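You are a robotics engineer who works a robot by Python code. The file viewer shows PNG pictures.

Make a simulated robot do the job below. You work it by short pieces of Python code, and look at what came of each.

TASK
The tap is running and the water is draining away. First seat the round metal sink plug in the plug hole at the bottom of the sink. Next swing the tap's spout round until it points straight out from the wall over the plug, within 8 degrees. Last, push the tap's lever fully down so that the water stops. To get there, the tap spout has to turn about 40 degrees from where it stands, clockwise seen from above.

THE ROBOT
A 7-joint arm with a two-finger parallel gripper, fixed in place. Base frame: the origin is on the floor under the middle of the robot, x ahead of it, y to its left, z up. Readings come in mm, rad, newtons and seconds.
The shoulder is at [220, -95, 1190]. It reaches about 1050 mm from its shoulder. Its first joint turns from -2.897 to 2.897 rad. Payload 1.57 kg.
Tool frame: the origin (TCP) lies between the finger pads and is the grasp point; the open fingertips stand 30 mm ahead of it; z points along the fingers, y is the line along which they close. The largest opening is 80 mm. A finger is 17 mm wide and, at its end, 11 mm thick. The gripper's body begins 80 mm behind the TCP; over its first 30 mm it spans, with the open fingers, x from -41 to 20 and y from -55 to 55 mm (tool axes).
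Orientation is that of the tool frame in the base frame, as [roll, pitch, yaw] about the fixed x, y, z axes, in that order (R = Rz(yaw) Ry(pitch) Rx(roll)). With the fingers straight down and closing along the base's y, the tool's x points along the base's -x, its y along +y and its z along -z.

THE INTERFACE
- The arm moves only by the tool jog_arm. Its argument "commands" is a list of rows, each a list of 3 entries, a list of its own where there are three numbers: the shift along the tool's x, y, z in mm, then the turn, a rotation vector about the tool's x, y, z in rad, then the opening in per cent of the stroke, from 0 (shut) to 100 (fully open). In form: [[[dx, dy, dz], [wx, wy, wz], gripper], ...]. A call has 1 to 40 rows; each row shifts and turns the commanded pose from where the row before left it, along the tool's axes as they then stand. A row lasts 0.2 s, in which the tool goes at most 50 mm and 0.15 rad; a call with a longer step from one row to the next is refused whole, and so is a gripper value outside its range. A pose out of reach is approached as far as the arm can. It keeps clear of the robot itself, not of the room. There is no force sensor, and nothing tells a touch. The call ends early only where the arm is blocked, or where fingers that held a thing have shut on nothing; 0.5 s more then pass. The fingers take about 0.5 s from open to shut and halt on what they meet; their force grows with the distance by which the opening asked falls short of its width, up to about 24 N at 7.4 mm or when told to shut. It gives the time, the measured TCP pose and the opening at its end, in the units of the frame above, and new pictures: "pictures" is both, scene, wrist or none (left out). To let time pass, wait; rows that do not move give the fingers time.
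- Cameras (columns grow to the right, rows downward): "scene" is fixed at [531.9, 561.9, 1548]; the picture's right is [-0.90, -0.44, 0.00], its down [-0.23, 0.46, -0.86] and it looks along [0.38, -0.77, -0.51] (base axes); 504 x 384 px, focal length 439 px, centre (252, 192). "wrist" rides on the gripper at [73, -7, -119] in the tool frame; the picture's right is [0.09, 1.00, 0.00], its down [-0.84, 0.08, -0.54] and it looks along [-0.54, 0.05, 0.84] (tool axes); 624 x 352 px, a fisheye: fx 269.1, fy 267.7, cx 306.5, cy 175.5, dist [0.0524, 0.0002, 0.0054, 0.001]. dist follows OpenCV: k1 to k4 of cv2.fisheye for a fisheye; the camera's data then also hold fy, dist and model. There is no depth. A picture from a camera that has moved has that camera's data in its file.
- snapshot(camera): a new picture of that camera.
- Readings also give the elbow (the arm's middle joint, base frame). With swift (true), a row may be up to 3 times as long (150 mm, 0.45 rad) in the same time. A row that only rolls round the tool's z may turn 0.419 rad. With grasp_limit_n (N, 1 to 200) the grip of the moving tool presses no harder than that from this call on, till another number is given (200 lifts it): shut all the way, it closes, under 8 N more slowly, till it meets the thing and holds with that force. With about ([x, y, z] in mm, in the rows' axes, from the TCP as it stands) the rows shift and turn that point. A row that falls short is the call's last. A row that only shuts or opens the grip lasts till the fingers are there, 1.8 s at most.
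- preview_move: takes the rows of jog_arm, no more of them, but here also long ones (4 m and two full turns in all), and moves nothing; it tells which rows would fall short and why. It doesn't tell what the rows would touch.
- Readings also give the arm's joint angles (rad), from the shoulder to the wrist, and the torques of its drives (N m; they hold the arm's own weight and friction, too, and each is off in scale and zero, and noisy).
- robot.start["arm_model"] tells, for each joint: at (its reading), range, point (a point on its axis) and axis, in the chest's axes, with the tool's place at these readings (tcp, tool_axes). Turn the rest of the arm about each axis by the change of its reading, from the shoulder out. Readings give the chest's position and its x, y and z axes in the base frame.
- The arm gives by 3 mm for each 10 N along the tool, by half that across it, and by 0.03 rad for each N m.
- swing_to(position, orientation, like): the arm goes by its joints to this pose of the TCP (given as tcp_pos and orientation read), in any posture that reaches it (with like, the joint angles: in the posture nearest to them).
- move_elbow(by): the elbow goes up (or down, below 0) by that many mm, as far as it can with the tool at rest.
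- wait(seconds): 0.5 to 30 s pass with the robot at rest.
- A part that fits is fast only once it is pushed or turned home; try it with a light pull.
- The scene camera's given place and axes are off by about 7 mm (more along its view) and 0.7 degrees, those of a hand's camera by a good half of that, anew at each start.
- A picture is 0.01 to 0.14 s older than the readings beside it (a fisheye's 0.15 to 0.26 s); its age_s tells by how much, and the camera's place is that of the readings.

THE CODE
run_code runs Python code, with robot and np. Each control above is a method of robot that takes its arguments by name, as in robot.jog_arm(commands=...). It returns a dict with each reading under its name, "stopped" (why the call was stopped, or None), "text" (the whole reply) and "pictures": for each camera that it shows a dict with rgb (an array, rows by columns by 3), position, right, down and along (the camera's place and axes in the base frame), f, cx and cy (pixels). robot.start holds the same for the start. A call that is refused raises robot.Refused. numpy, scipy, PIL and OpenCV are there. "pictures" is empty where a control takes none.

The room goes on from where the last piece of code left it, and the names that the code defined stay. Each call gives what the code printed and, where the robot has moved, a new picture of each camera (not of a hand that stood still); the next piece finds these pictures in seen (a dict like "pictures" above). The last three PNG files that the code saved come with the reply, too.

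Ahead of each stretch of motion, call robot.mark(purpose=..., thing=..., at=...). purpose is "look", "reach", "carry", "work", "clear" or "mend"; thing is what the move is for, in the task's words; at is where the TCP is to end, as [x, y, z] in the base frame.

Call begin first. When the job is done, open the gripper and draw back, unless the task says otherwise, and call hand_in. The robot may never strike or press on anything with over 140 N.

Request:
begin()

```text
The code runs in /workdir/runs/start0.
clock: 0.0
tcp_pos: [552.9, 26.1, 1315.8]
orientation: [-3.141, 0.001, 3.141]
gripper_width: 80.0
joint angles: [-0.3, -0.154, 0.045, 2.047, -0.421, 1.48, -0.086]
joint torques: [0.01, -9.24, 0.09, -10.18, -0.12, 0.05, -0.04]
elbow: [194.4, -101.8, 1627.6]
chest position: [221.1, -0.5, 1189.3]
chest axes: [[1.0, 0.0, -0.0007], [0.0, 1.0, 0.0004], [0.0007, -0.0004, 1.0]]
at 0 s; pictures: scene, wrist
```

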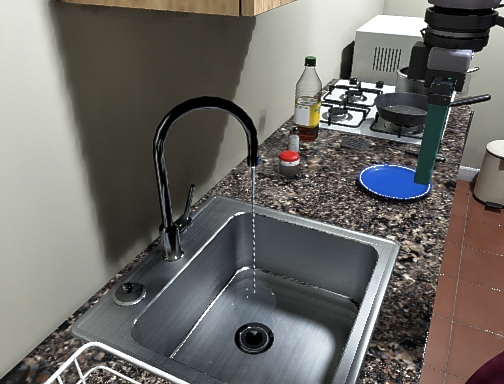

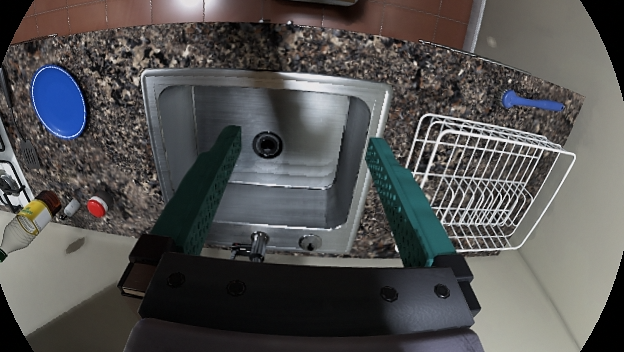

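```python
import numpy as np, cv2
from PIL import Image
s=robot.start
print({k:v for k,v in s.items() if k not in('pictures',)})
for k,p in s['pictures'].items():
    print(k,{a:b for a,b in p.items() if a!='rgb'})
def save(img,name,box=None,sc=3):
    im=Image.fromarray(img)
    if box: im=im.crop(box)
    im=im.resize((int(im.width*sc),int(im.height*sc)),Image.BICUBIC); im.save(name)
save(s['pictures']['scene']['rgb'],'a.png',None,3)
save(s['pictures']['wrist']['rgb'],'b.png',(120,40,420,300),5)
```

```text
{'stopped': None, 'text': 'clock: 0.0\ntcp_pos: [552.9, 26.1, 1315.8]\norientation: [-3.141, 0.001, 3.141]\ngripper_width: 80.0\njoint angles: [-0.3, -0.154, 0.045, 2.047, -0.421, 1.48, -0.086]\njoint torques: [0.01, -9.24, 0.09, -10.18, -0.12, 0.05, -0.04]\nelbow: [194.4, -101.8, 1627.6]\nchest position: [221.1, -0.5, 1189.3]\nchest axes: [[1.0, 0.0, -0.0007], [0.0, 1.0, 0.0004], [0.0007, -0.0004, 1.0]]', 'clock': 0.0, 'tcp_pos': [552.9, 26.1, 1315.8], 'orientation': [-3.141, 0.001, 3.141], 'gripper_width': 80.0, 'joint angles': [-0.3, -0.154, 0.045, 2.047, -0.421, 1.48, -0.086], 'joint torques': [0.01, -9.24, 0.09, -10.18, -0.12, 0.05, -0.04], 'elbow': [194.4, -101.8, 1627.6], 'chest position': [221.1, -0.5, 1189.3], 'chest axes': [[1.0, 0.0, -0.0007], [0.0, 1.0, 0.0004], [0.0007, -0.0004, 1.0]], 'arm_model': {'at': [-0.30037, -0.15289, 0.04485, 2.04657, -0.4215, 1.48091, -0.08604], 'range': [[-2.86234, 2.86234], [-1.46608, 2.05949], [-2.56563, 2.56563], [0.03491, 2.56563], [-2.86234, 2.86234], [-2.86234, 2.86234], [-3.00197, 3.00197]], 'point': [[-0.8, -94.6, -149.3], [-0.9, -94.5, 0.7], [-19.9, -100.3, 129.5], [-26.7, -100.3, 436.4], [95.5, -56.4, 435.7], [329.6, 27.0, 352.7], [329.7, 27.0, 282.7]], 'axis': [[0.0007, -0.0004, -1.0], [-0.296, 0.9552, -0.0006], [-0.1462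, -0.0446, 0.9883], [-0.338, 0.9411, -0.0075], [0.8934, 0.3184, -0.317], [0.0749, 0.8625, -0.5004], [0.0007, -0.0003, -1.0]], 'slides': [False, False, False, False, False, False, False], 'tcp': [329.8, 26.9, 127.7], 'tool_axes': [[-1.0, 0.0001, -0.0007], [0.0001, 1.0, -0.0003], [0.0007, -0.0003, -1.0]]}}
scene {'position': array([ 531.9,  561.9, 1548. ]), 'right': array([-0.8963, -0.4435,  0.    ]), 'down': array([-0.2274,  0.4595, -0.8586]), 'along': array([ 0.3807, -0.7695, -0.5127]), 'f': 439.1, 'cx': 252.0, 'cy': 192.0, 'age_s': 0.107}
wrist {'position': array([ 477.7,   17.4, 1436.2]), 'right': array([-9.220e-02,  9.958e-01,  8.000e-04]), 'down': array([0.8371, 0.0771, 0.5417]), 'along': array([ 0.5393,  0.0506, -0.8406]), 'f': 269.1, 'cx': 306.5, 'cy': 175.5, 'fy': 267.7, 'dist': array([0.0524, 0.0002, 0.0054, 0.001 ]), 'model': 'fisheye', 'age_s': 0.215}
at 0 s; pictures: a.png, b.png
```

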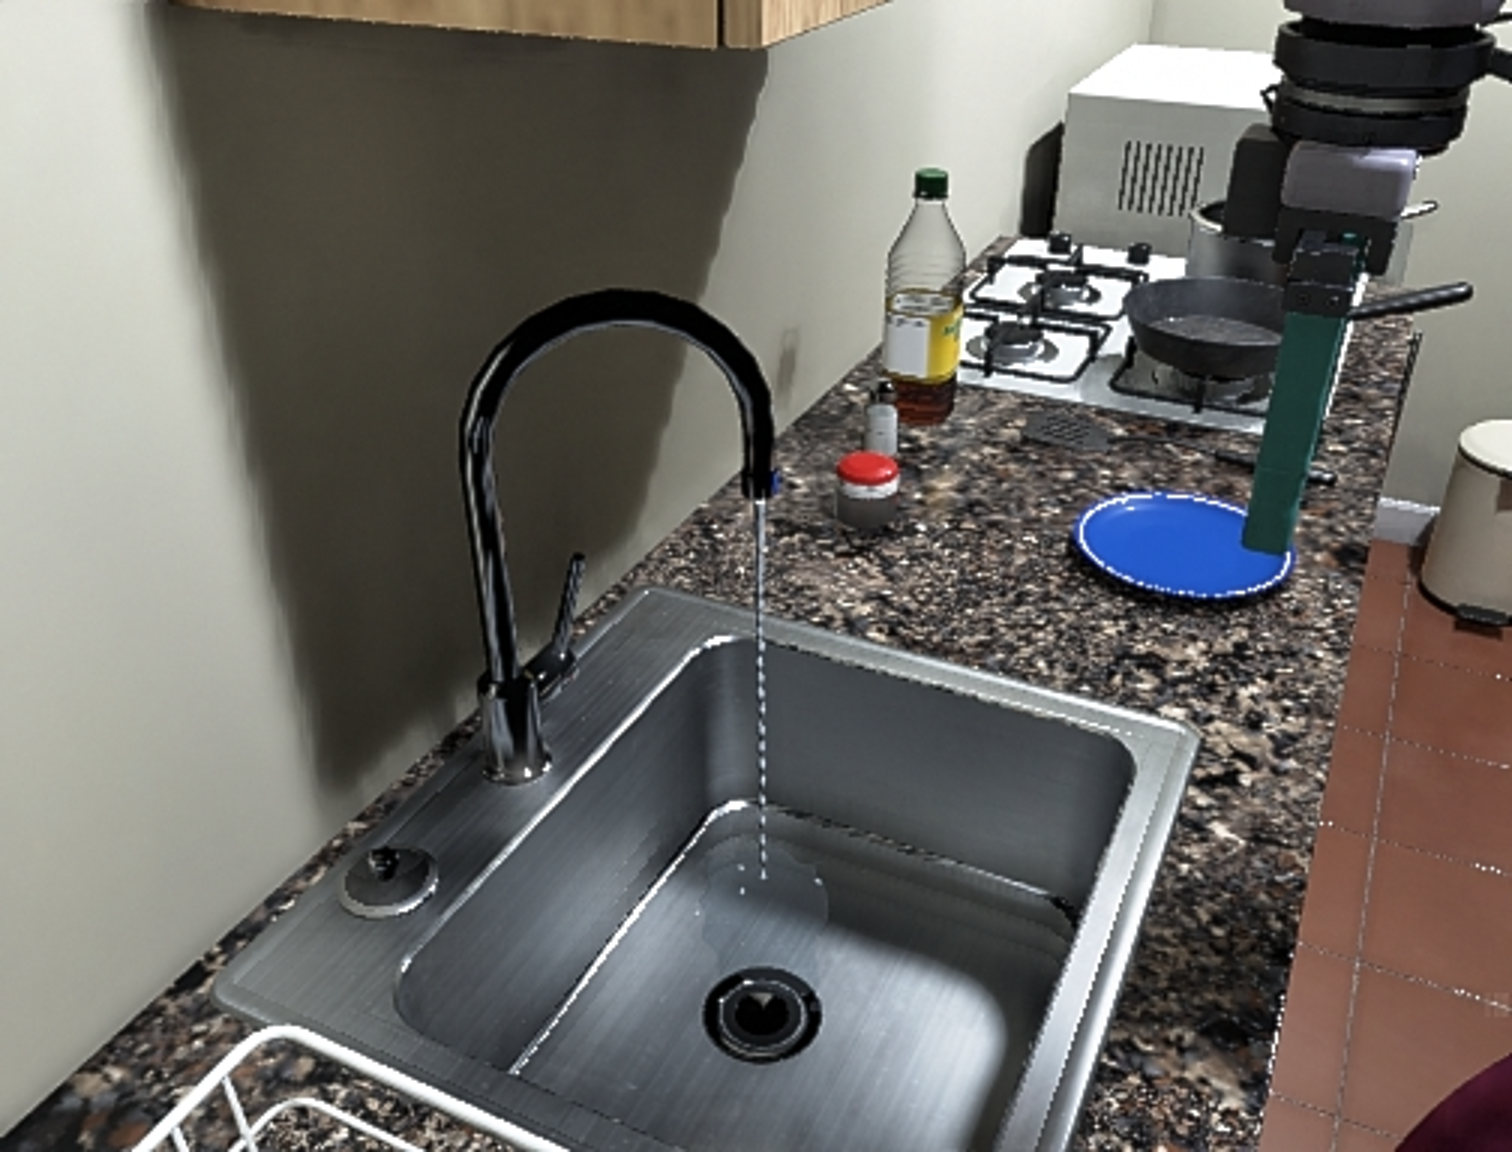

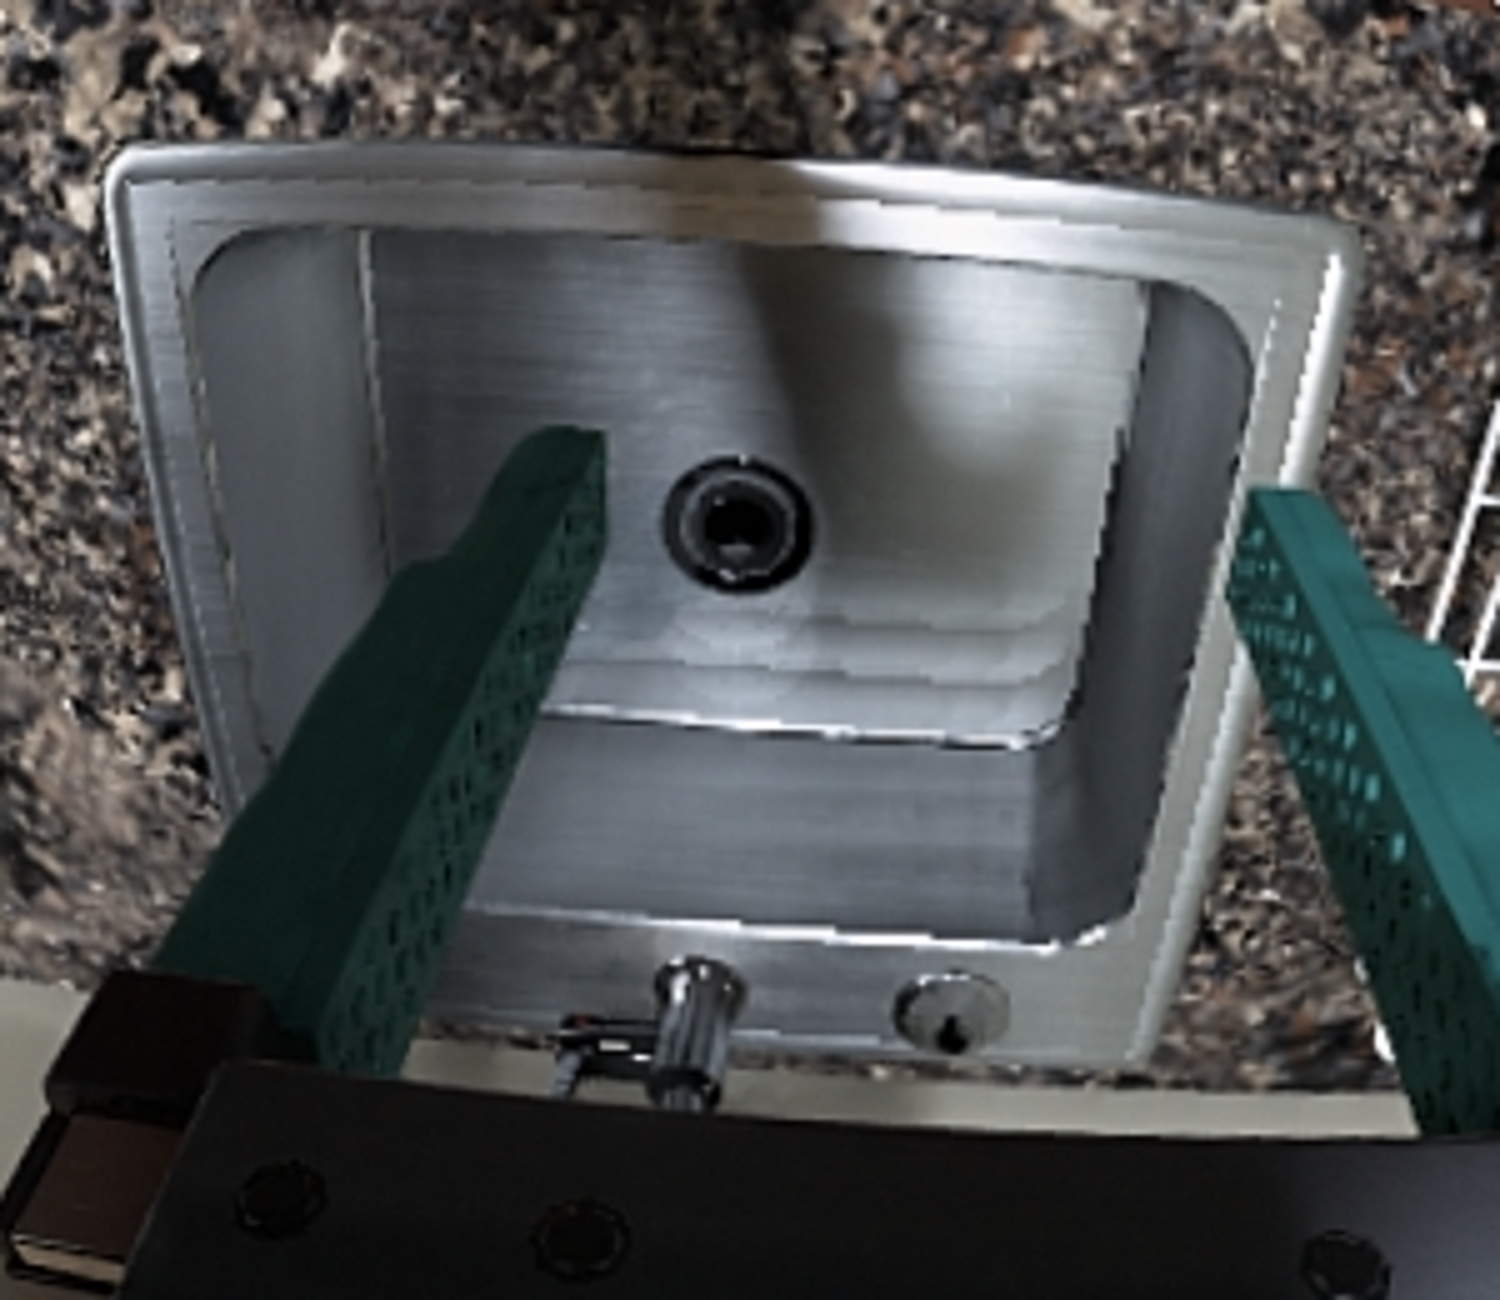

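```python
from scipy.spatial.transform import Rotation as Rot
def ray(c,u,v):
    if c.get('model')=='fisheye':
        K=np.array([[c['f'],0,c['cx']],[0,c['fy'],c['cy']],[0,0,1.]])
        xd=(u-c['cx'])/c['f']; yd=(v-c['cy'])/c['fy']; td=np.hypot(xd,yd); k=c['dist']; t=td
        for i in range(20):
            t=td/(1+k[0]*t**2+k[1]*t**4+k[2]*t**6+k[3]*t**8)
        d=np.array([xd/td*np.sin(t),yd/td*np.sin(t),np.cos(t)])
    else:
        d=np.array([(u-c['cx'])/c['f'],(v-c['cy'])/c['f'],1.])
    w=d[0]*np.array(c['right'])+d[1]*np.array(c['down'])+d[2]*np.array(c['along'])
    return np.array(c['position'],float),w/np.linalg.norm(w)
def proj(c,P):
    q=np.array(P,float)-c['position']; x,y,z=q@c['right'],q@c['down'],q@c['along']
    if c.get('model')=='fisheye':
        r=np.hypot(x,y); t=np.arctan2(r,z);k=c['dist']; td=t*(1+k[0]*t**2+k[1]*t**4+k[2]*t**6+k[3]*t**8)
        return np.stack([c['cx']+c['f']*td*x/r,c['cy']+c['fy']*td*y/r],-1)
    return np.stack([c['cx']+c['f']*x/z,c['cy']+c['f']*y/z],-1)
def tri(*obs):
    A=np.zeros((3,3));b=np.zeros(3);rs=[]
    for c,u,v in obs:
        o,d=ray(c,u,v);M=np.eye(3)-np.outer(d,d);A+=M;b+=M@o;rs.append((o,M))
    P=np.linalg.solve(A,b)
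    return P.round(1),[round(float(np.linalg.norm(M@(P-o))),1) for o,M in rs]
def onz(c,u,v,z):
    o,d=ray(c,u,v);return (o+d*(z-o[2])/d[2]).round(1)
S0=s['pictures']['scene'];W0=s['pictures']['wrist']
def crop(c,box,sc,name,gain=1.0,gamma=1.0):
    im=c['rgb'] if isinstance(c,dict) else c
    im=(np.clip((im/255.)**gamma*gain,0,1)*255).astype(np.uint8)
    a=Image.fromarray(im).crop(box); a=a.resize((a.width*sc,a.height*sc),Image.BICUBIC)
    a=np.array(a)
    st=10
    for u in range((box[0]//st+1)*st,box[2],st):
        x=int((u-box[0]+.5)*sc); cv2.line(a,(x,0),(x,8),(255,255,0),1); cv2.putText(a,str(u),(x-12,20),0,0.4,(255,255,0),1)
    for v in range((box[1]//st+1)*st,box[3],st):
        y=int((v-box[1]+.5)*sc); cv2.line(a,(0,y),(8,y),(255,255,0),1); cv2.putText(a,str(v),(10,y+4),0,0.4,(255,255,0),1)
    Image.fromarray(a).save(name)
def avg(cam,n=8):
    L=[robot.snapshot(camera=cam)['pictures'][cam] for i in range(n)]
    c=dict(L[-1]); c['rgb']=np.mean([l['rgb'].astype(float) for l in L],0).round().astype(np.uint8); return c
crop(S0,(100,170,220,320),8,'a.png',gamma=.7)
crop(W0,(220,215,340,270),12,'b.png',gamma=.7)
crop(S0,(220,310,290,370),12,'c.png',gamma=.7)
print('hole',tri((S0,254,338),(W0,267.5,144.5)))
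print('plug',tri((S0,129.5,294),(W0,310,242)))
print('knob',tri((S0,127.5,286),(W0,310,247)))
print('tapbase',tri((S0,172,254),(W0,260,237.5)))
print('corner',tri((S0,399,243),(W0,142,70)))
```

```text
hole (array([833.3, -63.9, 738.1]), [3.9, 3.9])
plug (array([1047.2,   79.6,  907. ]), [3.9, 3.9])
knob (array([1048.4,   79.2,  926.8]), [5.0, 5.0])
tapbase (array([1042.9,  -63.5,  908.4]), [4.4, 4.4])
corner (array([ 582.7, -309.7,  929.1]), [4.1, 4.1])
at 0 s; pictures: a.png, b.png, c.png
```

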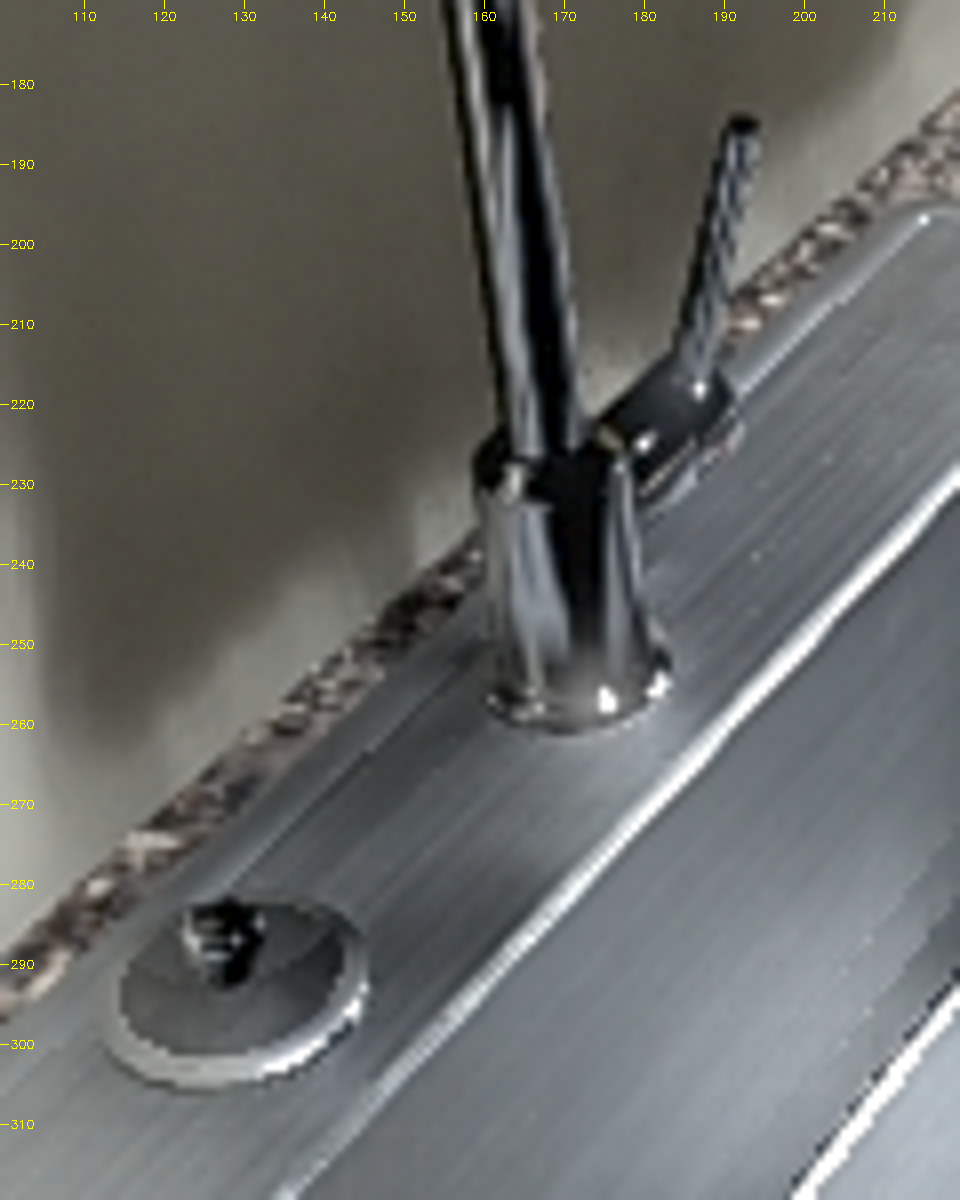

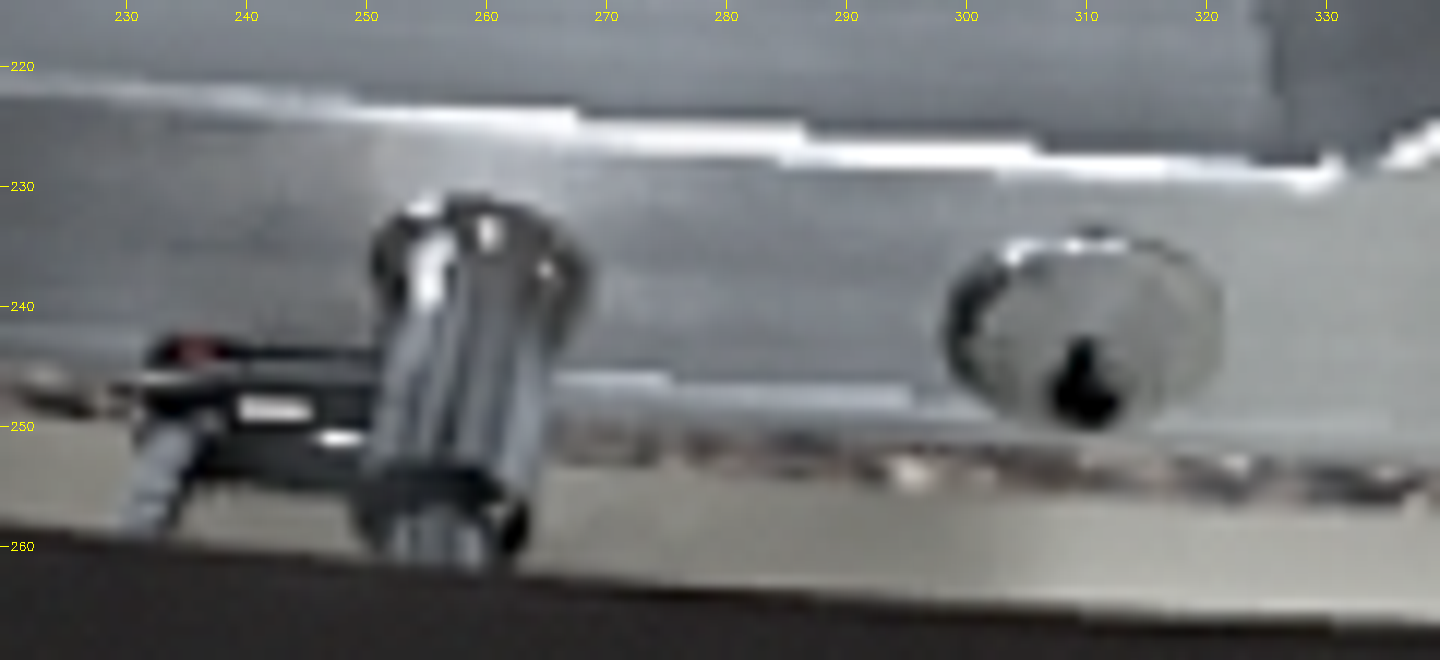

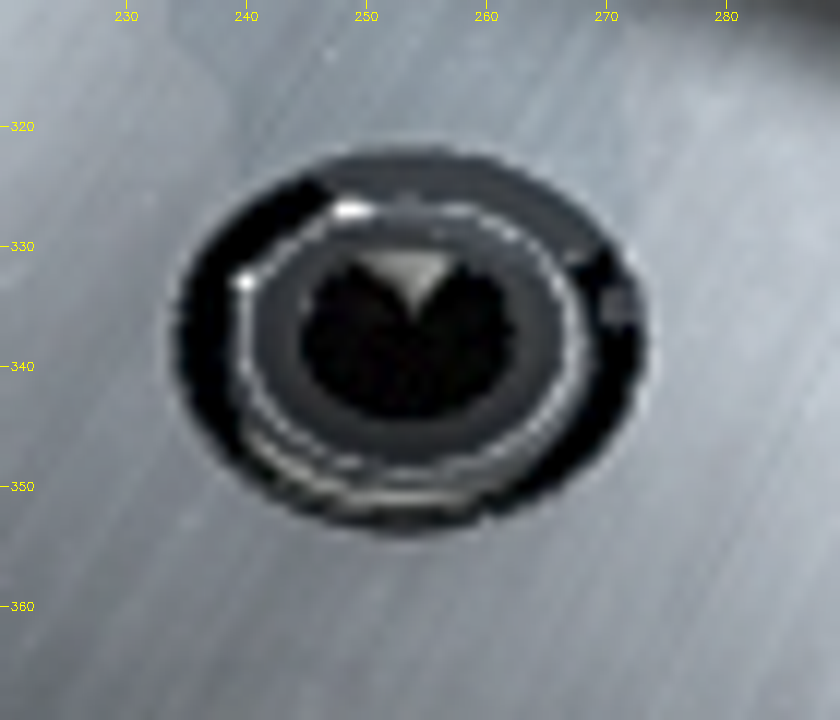

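```python
print('water land',onz(S0,254.5,292,738))
for uv in [(0,378),(100,289),(160,237),(220,180),(290,118)]: print('wall',onz(S0,*uv,905))
for uv in [(133,325),(175,270),(235,215),(250,212),(370,243),(378,260),(335,380),(145,348)]: print('basin',onz(S0,*uv,910))
for uv in [(160,98),(270,88),(369,112),(348,220),(270,225),(200,86)]: print('basinW',onz(W0,*uv,910))
for uv in [(216,196),(399,243),(71,330)]: print('rim',onz(S0,*uv,910))
for uv in [(142,70),(391,85),(351,253)]: print('rimW',onz(W0,*uv,910))
def onplane(c,u,v,p0,n):
    o,d=ray(c,u,v);n=np.array(n,float);return (o+d*((np.array(p0)-o)@n)/(d@n)).round(1)
a=np.radians(220);n=[-np.sin(a),np.cos(a),0]
for uv in [(253,165),(252,140),(240,115),(208,102),(175,112),(159,145),(167,226)]: print('spout',onplane(S0,*uv,[1043,-63,908],n))
for uv in [(57,1),(254,16),(296,0)]:
    print('cab',[onz(S0,*uv,z) for z in (1400,1450,1480)])
def Rtool(tilt,yaw=0,roll=0):
    R0=np.diag([-1.,1,-1])
    return Rot.from_euler('z',yaw,degrees=True).as_matrix()@Rot.from_euler('y',-tilt,degrees=True).as_matrix()@R0@Rot.from_euler('z',roll,degrees=True).as_matrix()
cur={'p':np.array(s['tcp_pos']),'R':Rot.from_euler('xyz',s['orientation']).as_matrix(),'g':100}
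def row(p0,R0,p1,R1,g):
    return [list(map(float,R0.T@(np.array(p1)-p0))),list(map(float,Rot.from_matrix(R0.T@R1).as_rotvec())),float(g)]
for t in (0,10,15,20,30):
    r=robot.preview_move(commands=[row(cur['p'],cur['R'],[1047-20*np.sin(np.radians(t)),80,945],Rtool(t),60)])
    print(t,r['text'])
```

```text
water land [ 902.2 -201.4  738. ]
wall [1117.9  326.9  905. ]
wall [1118.5   90.9  905. ]
wall [1115.5 -111.9  905. ]
wall [1126.3 -423.5  905. ]
wall [1128.5 -985.   905. ]
basin [989.9 140.7 910. ]
basin [1009.   -23.2  910. ]
basin [ 993.5 -271.3  910. ]
basin [ 964.8 -301.3  910. ]
basin [ 650.1 -308.3  910. ]
basin [ 619.1 -253.9  910. ]
basin [614.5  86.  910. ]
basin [936.3 173.2 910. ]
basinW [ 645.3 -283.8  910. ]
basinW [615.7 -42.  910. ]
basinW [646.6 163.6 910. ]
basinW [945.6 171.5 910. ]
basinW [982.6 -33.9 910. ]
basinW [ 617.7 -187.5  910. ]
rim [1086.1 -331.6  910. ]
rim [ 588.4 -338.8  910. ]
rim [1085.2  201.3  910. ]
rimW [ 582.3 -320.6  910. ]
rimW [583.1 198.2 910. ]
rimW [1077.7  206.3  910. ]
spout [ 898.6 -184.1 1118.4]
spout [ 900.3 -182.7 1176.5]
spout [ 919.1 -167.  1233. ]
spout [ 966.7 -127.  1264.9]
spout [1015.8  -85.8 1250.4]
spout [1044.1  -62.1 1185.7]
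spout [1046.7  -59.9  992.3]
cab [array([1464.9, -259.2, 1400. ]), array([1149.7,   18.2, 1450. ]), array([ 960.6,  184.6, 1480. ])]
cab [array([ 942.6, -277.2, 1400. ]), array([ 803.9,    6.2, 1450. ]), array([ 720.6,  176.3, 1480. ])]
cab [array([ 952.7, -532.3, 1400. ]), array([ 810.6, -162.6, 1450. ]), array([ 725.3,   59.2, 1480. ])]
0 would fall short: row 1 (row 1: the arm is stretched; short by 24.0 mm and 0.0 rad; no clear posture reaches the last pose from here; it does with the tool turned by [0.367, -0.367, 0.0] rad about the base axes)
10 every row is in reach
15 every row is in reach
20 every row is in reach
30 every row is in reach
at 0 s; pictures: scene, wrist
```

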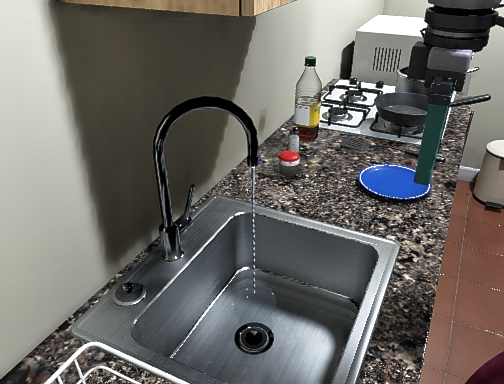

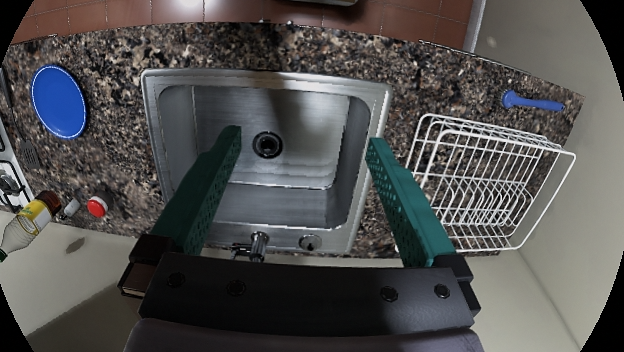

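```python
from scipy.interpolate import CubicSpline, PchipInterpolator
from scipy.spatial.transform import Slerp
def plan(wps,vmax=42,wmax=0.12,nmin=2,ease=True):
    P=[cur['p']]+[np.array(w[0],float) for w in wps];Rs=[cur['R']]+[w[1] for w in wps];G=[cur['g']]+[w[2] for w in wps]
    d=[max(np.linalg.norm(P[i+1]-P[i])/vmax,Rot.from_matrix(Rs[i].T@Rs[i+1]).magnitude()/wmax,1e-3) for i in range(len(wps))]
    T=np.r_[0,np.cumsum(d)]
    sp=PchipInterpolator(T,np.array(P));sl=Slerp(T,Rot.from_matrix(Rs))
    n=max(nmin,int(np.ceil(T[-1]))+(2 if ease else 0))
    while True:
        w=np.ones(n)
        if ease and n>=4: w[0]=w[-1]=.35;w[1]=w[-2]=.75
        t=np.clip(np.cumsum(w)/w.sum()*T[-1],0,T[-1])
        rows=[];p,R=cur['p'],cur['R'];poses=[]
        for ti in t:
            p1=sp(ti);R1=sl(ti).as_matrix();g=np.interp(ti,T,G)
            rows.append(row(p,R,p1,R1,g));p,R=p1,R1;poses.append((p,R,g))
        if max(np.linalg.norm(r[0]) for r in rows)<49.5 and max(np.linalg.norm(r[1]) for r in rows)<0.148: break
        n+=1
    return rows,poses
log=[]
def run(rows,poses,**kw):
    r=robot.jog_arm(commands=rows,**kw)
    cur['p'],cur['R'],cur['g']=poses[-1]
    print(r['text']); 
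    Rm=Rot.from_euler('xyz',r['orientation']).as_matrix()
    print('stopped',r['stopped'],'cmd',cur['p'].round(1),'err',(np.array(r['tcp_pos'])-cur['p']).round(1),Rot.from_matrix(Rm@cur['R'].T).as_rotvec().round(4))
    log.append(r);return r
def go(wps,vmax=42,wmax=.12,nmin=2,**kw):
    rows,poses=plan(wps,vmax,wmax,nmin)
    pv=robot.preview_move(commands=rows)['text']
    if 'every row' not in pv: print(pv);return None
    return run(rows,poses,**kw)
R20=Rtool(20);ax=R20[:,2]
knob=np.array([1047,80,927.])
pre=knob-ax*(20+85)
robot.mark(purpose='reach',thing='round metal sink plug',at=list(map(float,knob-ax*20)))
r=go([([800,60,1170],Rtool(12),80),(pre,R20,60)])
W1=avg('wrist');S1=avg('scene')
print({a:b for a,b in W1.items() if a!='rgb'})
crop(W1,(0,0,624,352),2,'a.png',gamma=.8)
```

```text
clock: 4.2
tcp_pos: [1007.6, 82.0, 1027.2]
orientation: [3.137, 0.345, 3.139]
gripper_width: 48.1
joint angles: [-0.244, 0.963, -0.005, 1.152, -0.326, 0.803, 0.113]
joint torques: [0.3, -37.57, -0.08, -10.0, -0.09, -0.28, 0.02]
elbow: [590.1, -3.1, 1406.4]
joints allow a turn about the tool's z of: [3.665, -3.491]
chest position: [221.6, -0.2, 1189.2]
chest axes: [[1.0, 0.0, -0.0012], [0.0, 1.0, 0.0002], [0.0012, -0.0002, 1.0]]
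stopped None cmd [1011.1   80.  1025.7] err [-3.5  2.   1.5] [ 0.0043  0.0041 -0.001 ]
{'position': array([ 897.7,   73.4, 1115. ]), 'right': array([-0.086 ,  0.9959, -0.0278]), 'down': array([0.603 , 0.0743, 0.7943]), 'along': array([ 0.7931,  0.0514, -0.6069]), 'f': 269.1, 'cx': 306.5, 'cy': 175.5, 'fy': 267.7, 'dist': array([0.0524, 0.0002, 0.0054, 0.001 ]), 'model': 'fisheye', 'age_s': 0.2}
at 4 s; pictures: scene, wrist, a.png
```

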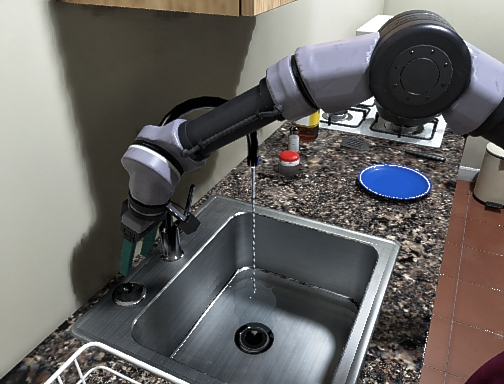

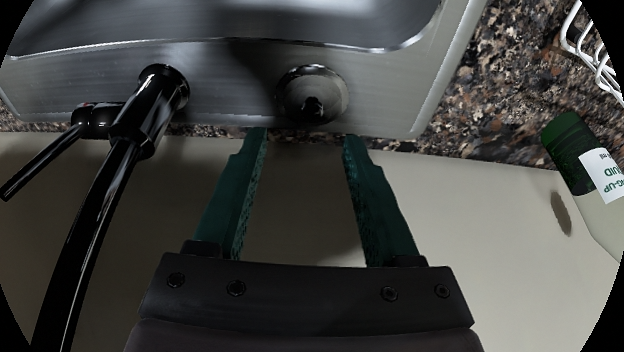

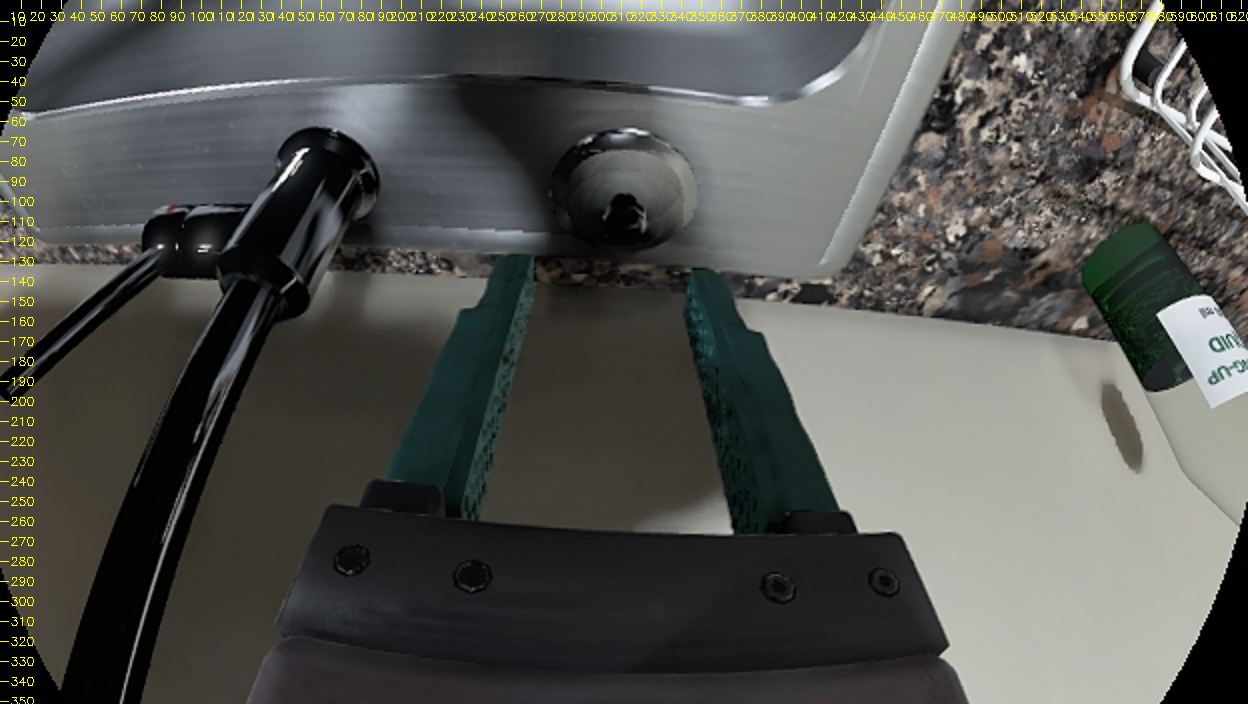

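```python
crop(W1,(240,50,380,170),10,'a.png',gamma=.6)
crop(S1,(100,220,170,320),12,'b.png',gamma=.7)
crop(W1,(0,50,200,220),7,'c.png',gamma=.55)
for i in range(3):
    r=robot.snapshot(camera='wrist');print({k:v for k,v in r.items() if k not in ('pictures','text')},r['pictures']['wrist']['position'])
for rr,c in ((s,W0),(log[0],W1)):
    Rm=Rot.from_euler('xyz',rr['orientation']).as_matrix()
    print(Rm.T@(c['position']-rr['tcp_pos']),Rm.T@c['right'],Rm.T@c['along'])
```

```text
{'stopped': None, 'taken': ''} [ 897.7   73.4 1115. ]
{'stopped': None, 'taken': ''} [ 897.7   73.4 1115. ]
{'stopped': None, 'taken': ''} [ 897.7   73.4 1115. ]
[  75.07439313   -8.8159645  -120.46993096] [ 0.0927893   0.99574448 -0.00148292] [-0.53842905  0.0514181   0.84110852]
[  73.70919341   -8.3346734  -119.82611579] [9.27639610e-02 9.95680619e-01 7.76658513e-04] [-0.54098746  0.04960082  0.83955316]
at 4 s; pictures: a.png, b.png, c.png
```

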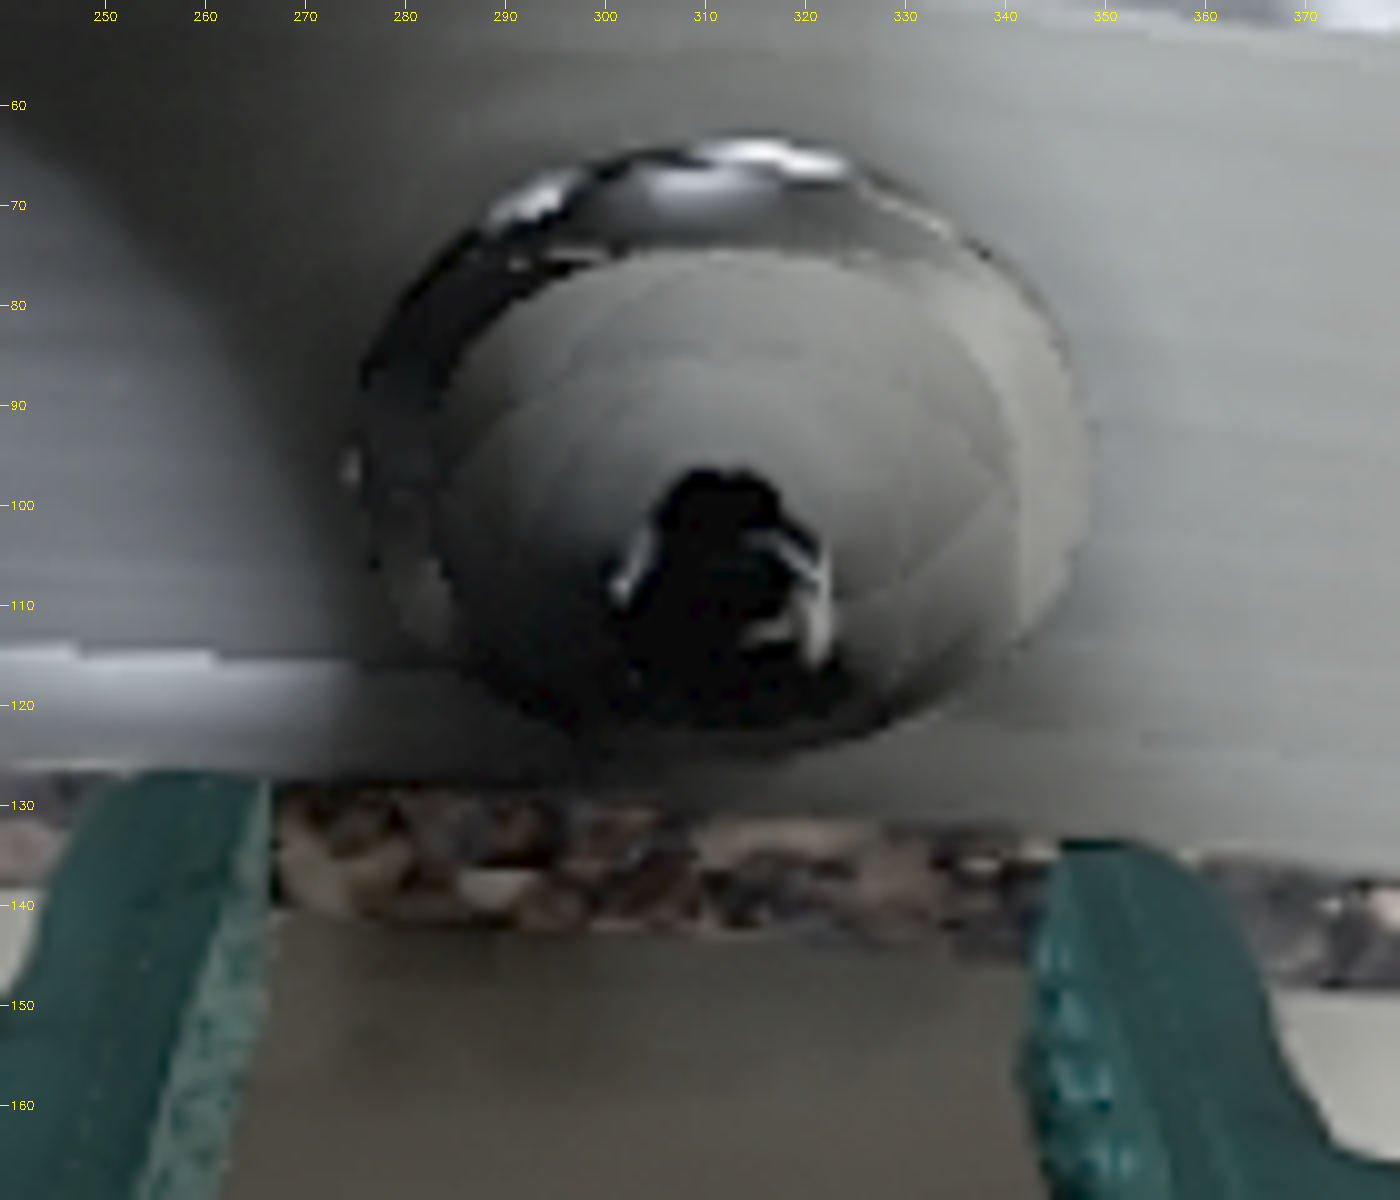

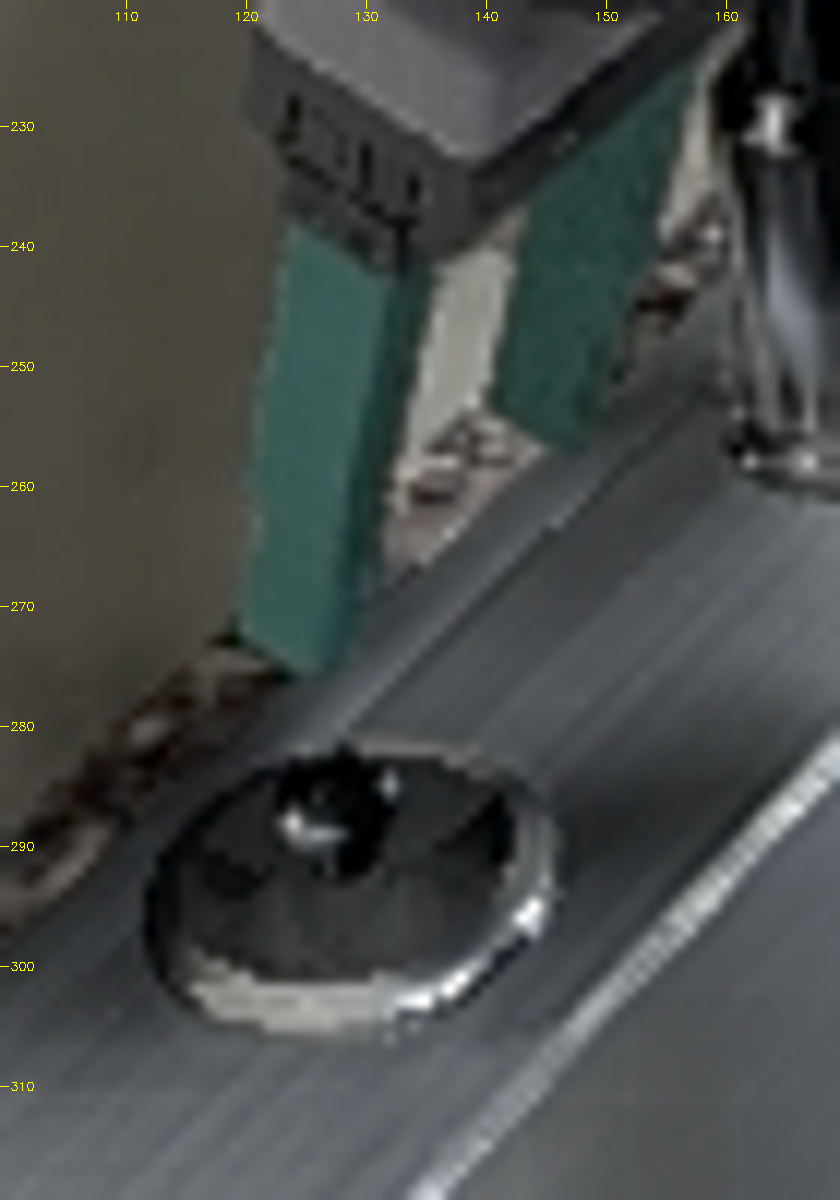

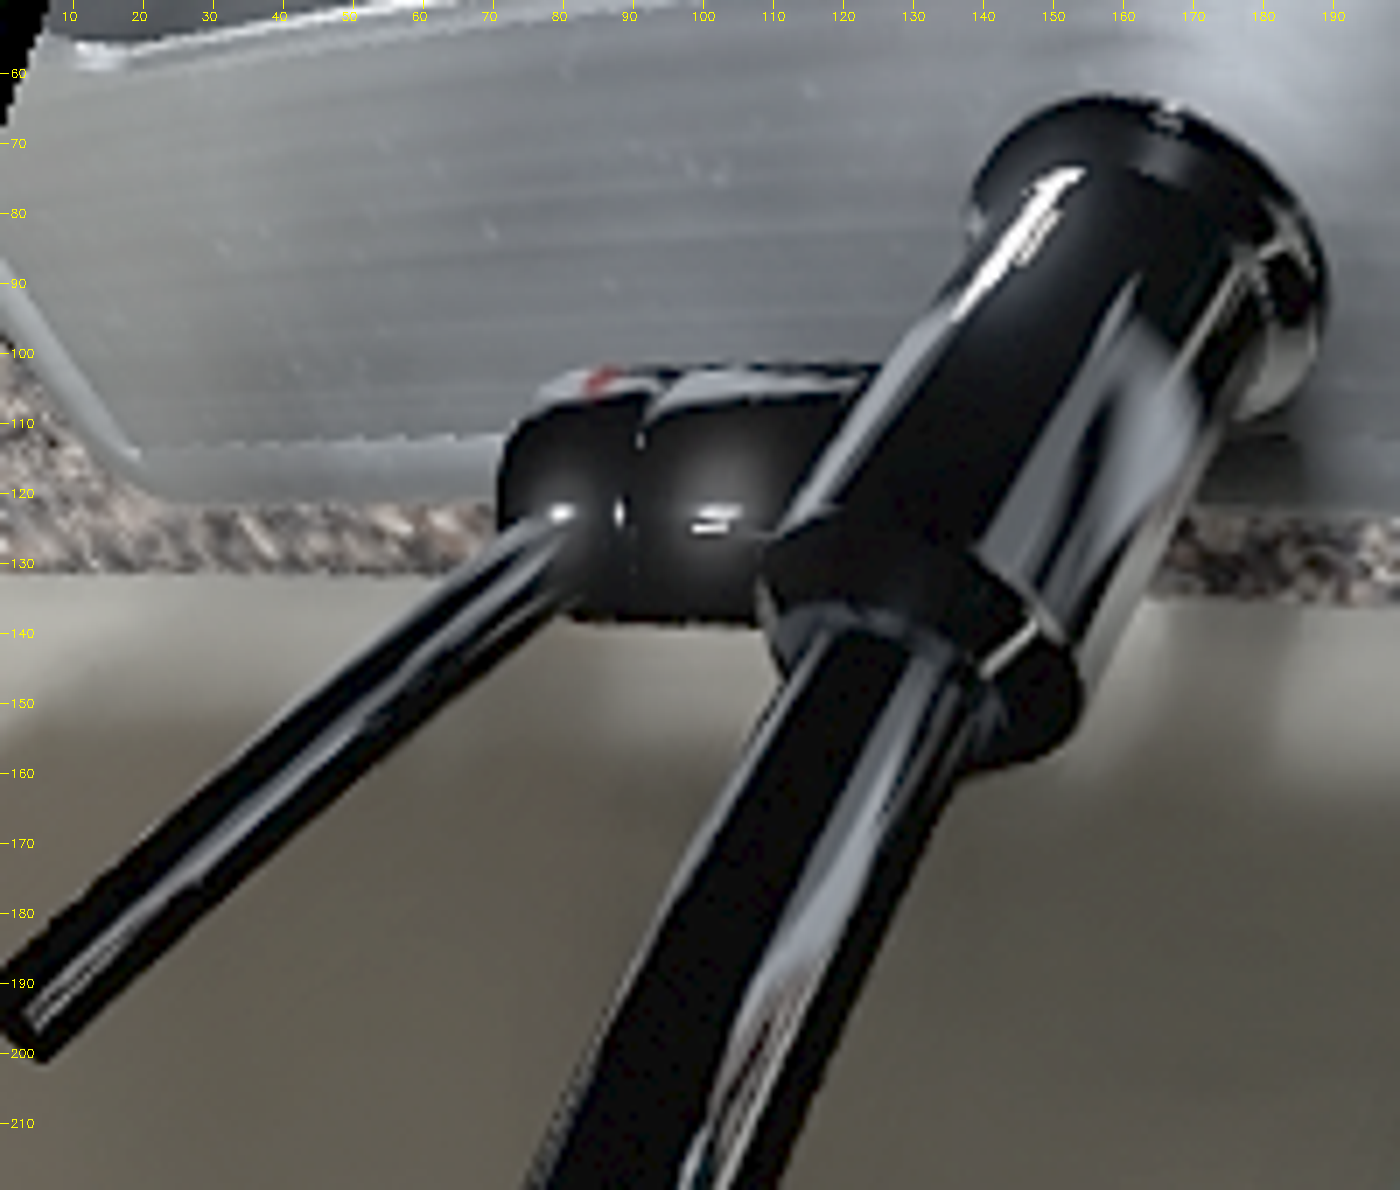

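```python
def pose(rr): return np.array(rr['tcp_pos'],float),Rot.from_euler('xyz',rr['orientation']).as_matrix()
p0,Rm0=pose(s);p1,Rm1=pose(log[0])
for q in ([8.5,-24,30],[8.5,24,30],[-8.5,24,30],[-8.5,-24,30],[8.5,35,30],[-8.5,35,30]):
    print(q,proj(W1,p1+Rm1@q).round(1),proj(S1,p1+Rm1@q).round(1))
for q in ([8.5,-40,30],[8.5,40,30],[-8.5,40,30],[-8.5,-40,30],[8.5,51,30],[-8.5,51,30]):
    print(q,proj(W0,p0+Rm0@q).round(1),proj(S0,p0+Rm0@q).round(1))
print('knob',tri((W1,311.5,111),(S0,127.4,286.3)),tri((W1,311.5,111),(W0,310,247.2),(S0,127.4,286.3)))
print('disc top',tri((W1,312,100.5),(S0,128.5,291.8)))
print('lever tip',tri((W1,2.5,197),(S0,192.3,185)))
print('lever root',tri((W1,80,127.5),(S0,186.3,217.5)))
print('red',tri((W1,85,104),(S0,189.5,225.5),(W0,236,243.5)))
print('body top',tri((W1,131,143),(S0,168.5,227.5)))
crop(S0,(400,120,460,200),12,'a.png',gamma=.7)
crop(W0,(210,110,400,170),8,'b.png',gamma=.7)
```

```text
[8.5, -24, 30] [270.8 129.2] [146.5 260.9]
[8.5, 24, 30] [349.4 136. ] [130.2 275.8]
[-8.5, 24, 30] [344.9 159.8] [123.  270.9]
[-8.5, -24, 30] [270.1 153.7] [139.5 256.3]
[8.5, 35, 30] [366.7 137.7] [126.3 279.4]
[-8.5, 35, 30] [361.4 161.3] [119.  274.4]
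[8.5, -40, 30] [245.3 129.9] [436.1 160.1]
[8.5, 40, 30] [373.8 140.8] [427.9 187.3]
[-8.5, 40, 30] [368.3 164. ] [413.1 184.2]
[-8.5, -40, 30] [245.7 154.1] [422.7 157.5]
[8.5, 51, 30] [390.2 142.6] [426.6 191.6]
[-8.5, 51, 30] [384.1 165.4] [411.6 188.3]
knob (array([1043.2,   85.1,  937. ]), [2.0, 2.0]) (array([1046.2,   82.1,  929.4]), [3.3, 5.3, 4.7])
disc top (array([1042.6,   85.4,  922.7]), [2.0, 2.0])
lever tip (array([1028.1, -142.6, 1057.5]), [1.2, 1.2])
lever root (array([1104.1, -210.1,  906. ]), [0.2, 0.2])
red (array([1029.9, -123.5,  952. ]), [1.4, 6.3, 4.9])
body top (array([1041.9,  -58. ,  987.9]), [2.6, 2.6])
at 4 s; pictures: a.png, b.png
```

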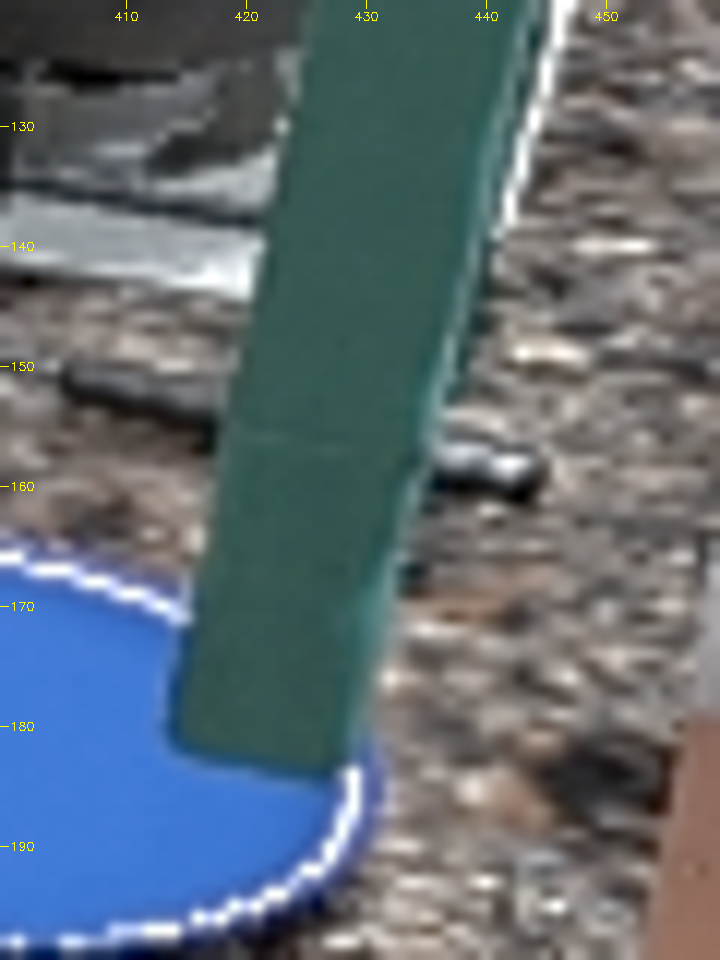

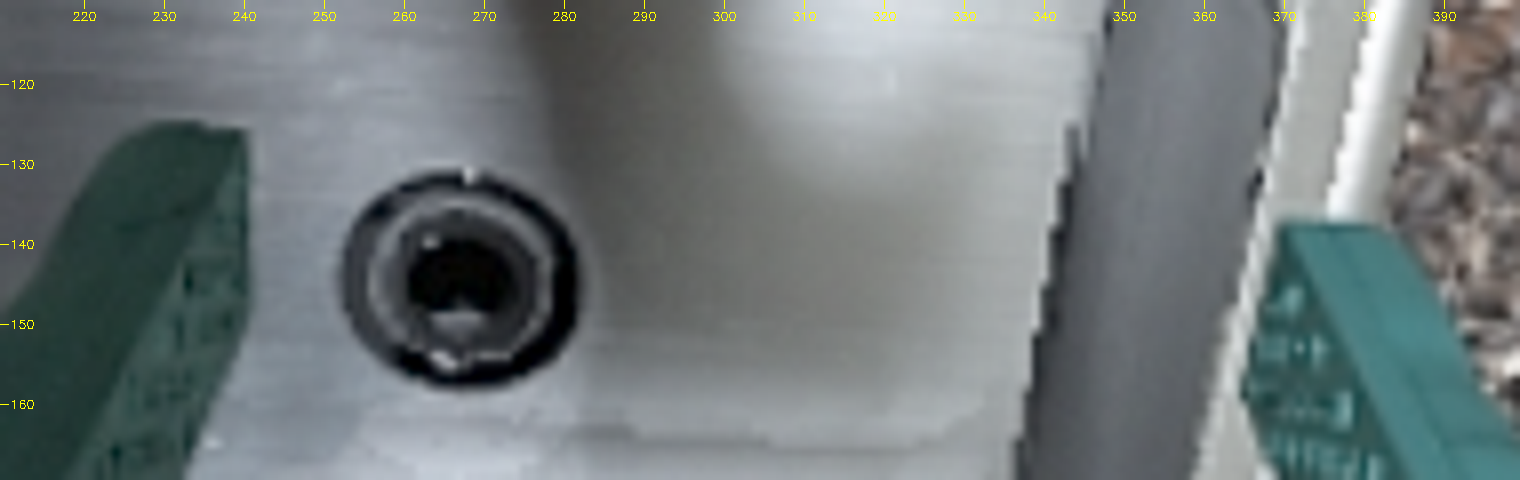

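```python
def ortho(c,z,xr,yr,res):
    xs=np.arange(xr[0],xr[1],res);ys=np.arange(yr[0],yr[1],res)
    X,Y=np.meshgrid(xs,ys,indexing='ij');P=np.stack([X,Y,np.full_like(X,z)],-1).astype(float)
    uv=proj(c,P).astype(np.float32)
    return cv2.remap(c['rgb'],uv[...,0],uv[...,1],cv2.INTER_CUBIC),xs,ys
xr=(420,1150);yr=(-700,450)
o=[ortho(c,903,xr,yr,1.5)[0] for c in (S0,W0,W1)]
Image.fromarray(np.vstack(o)).save('a.png')
```

```text
at 4 s; pictures: a.png
```

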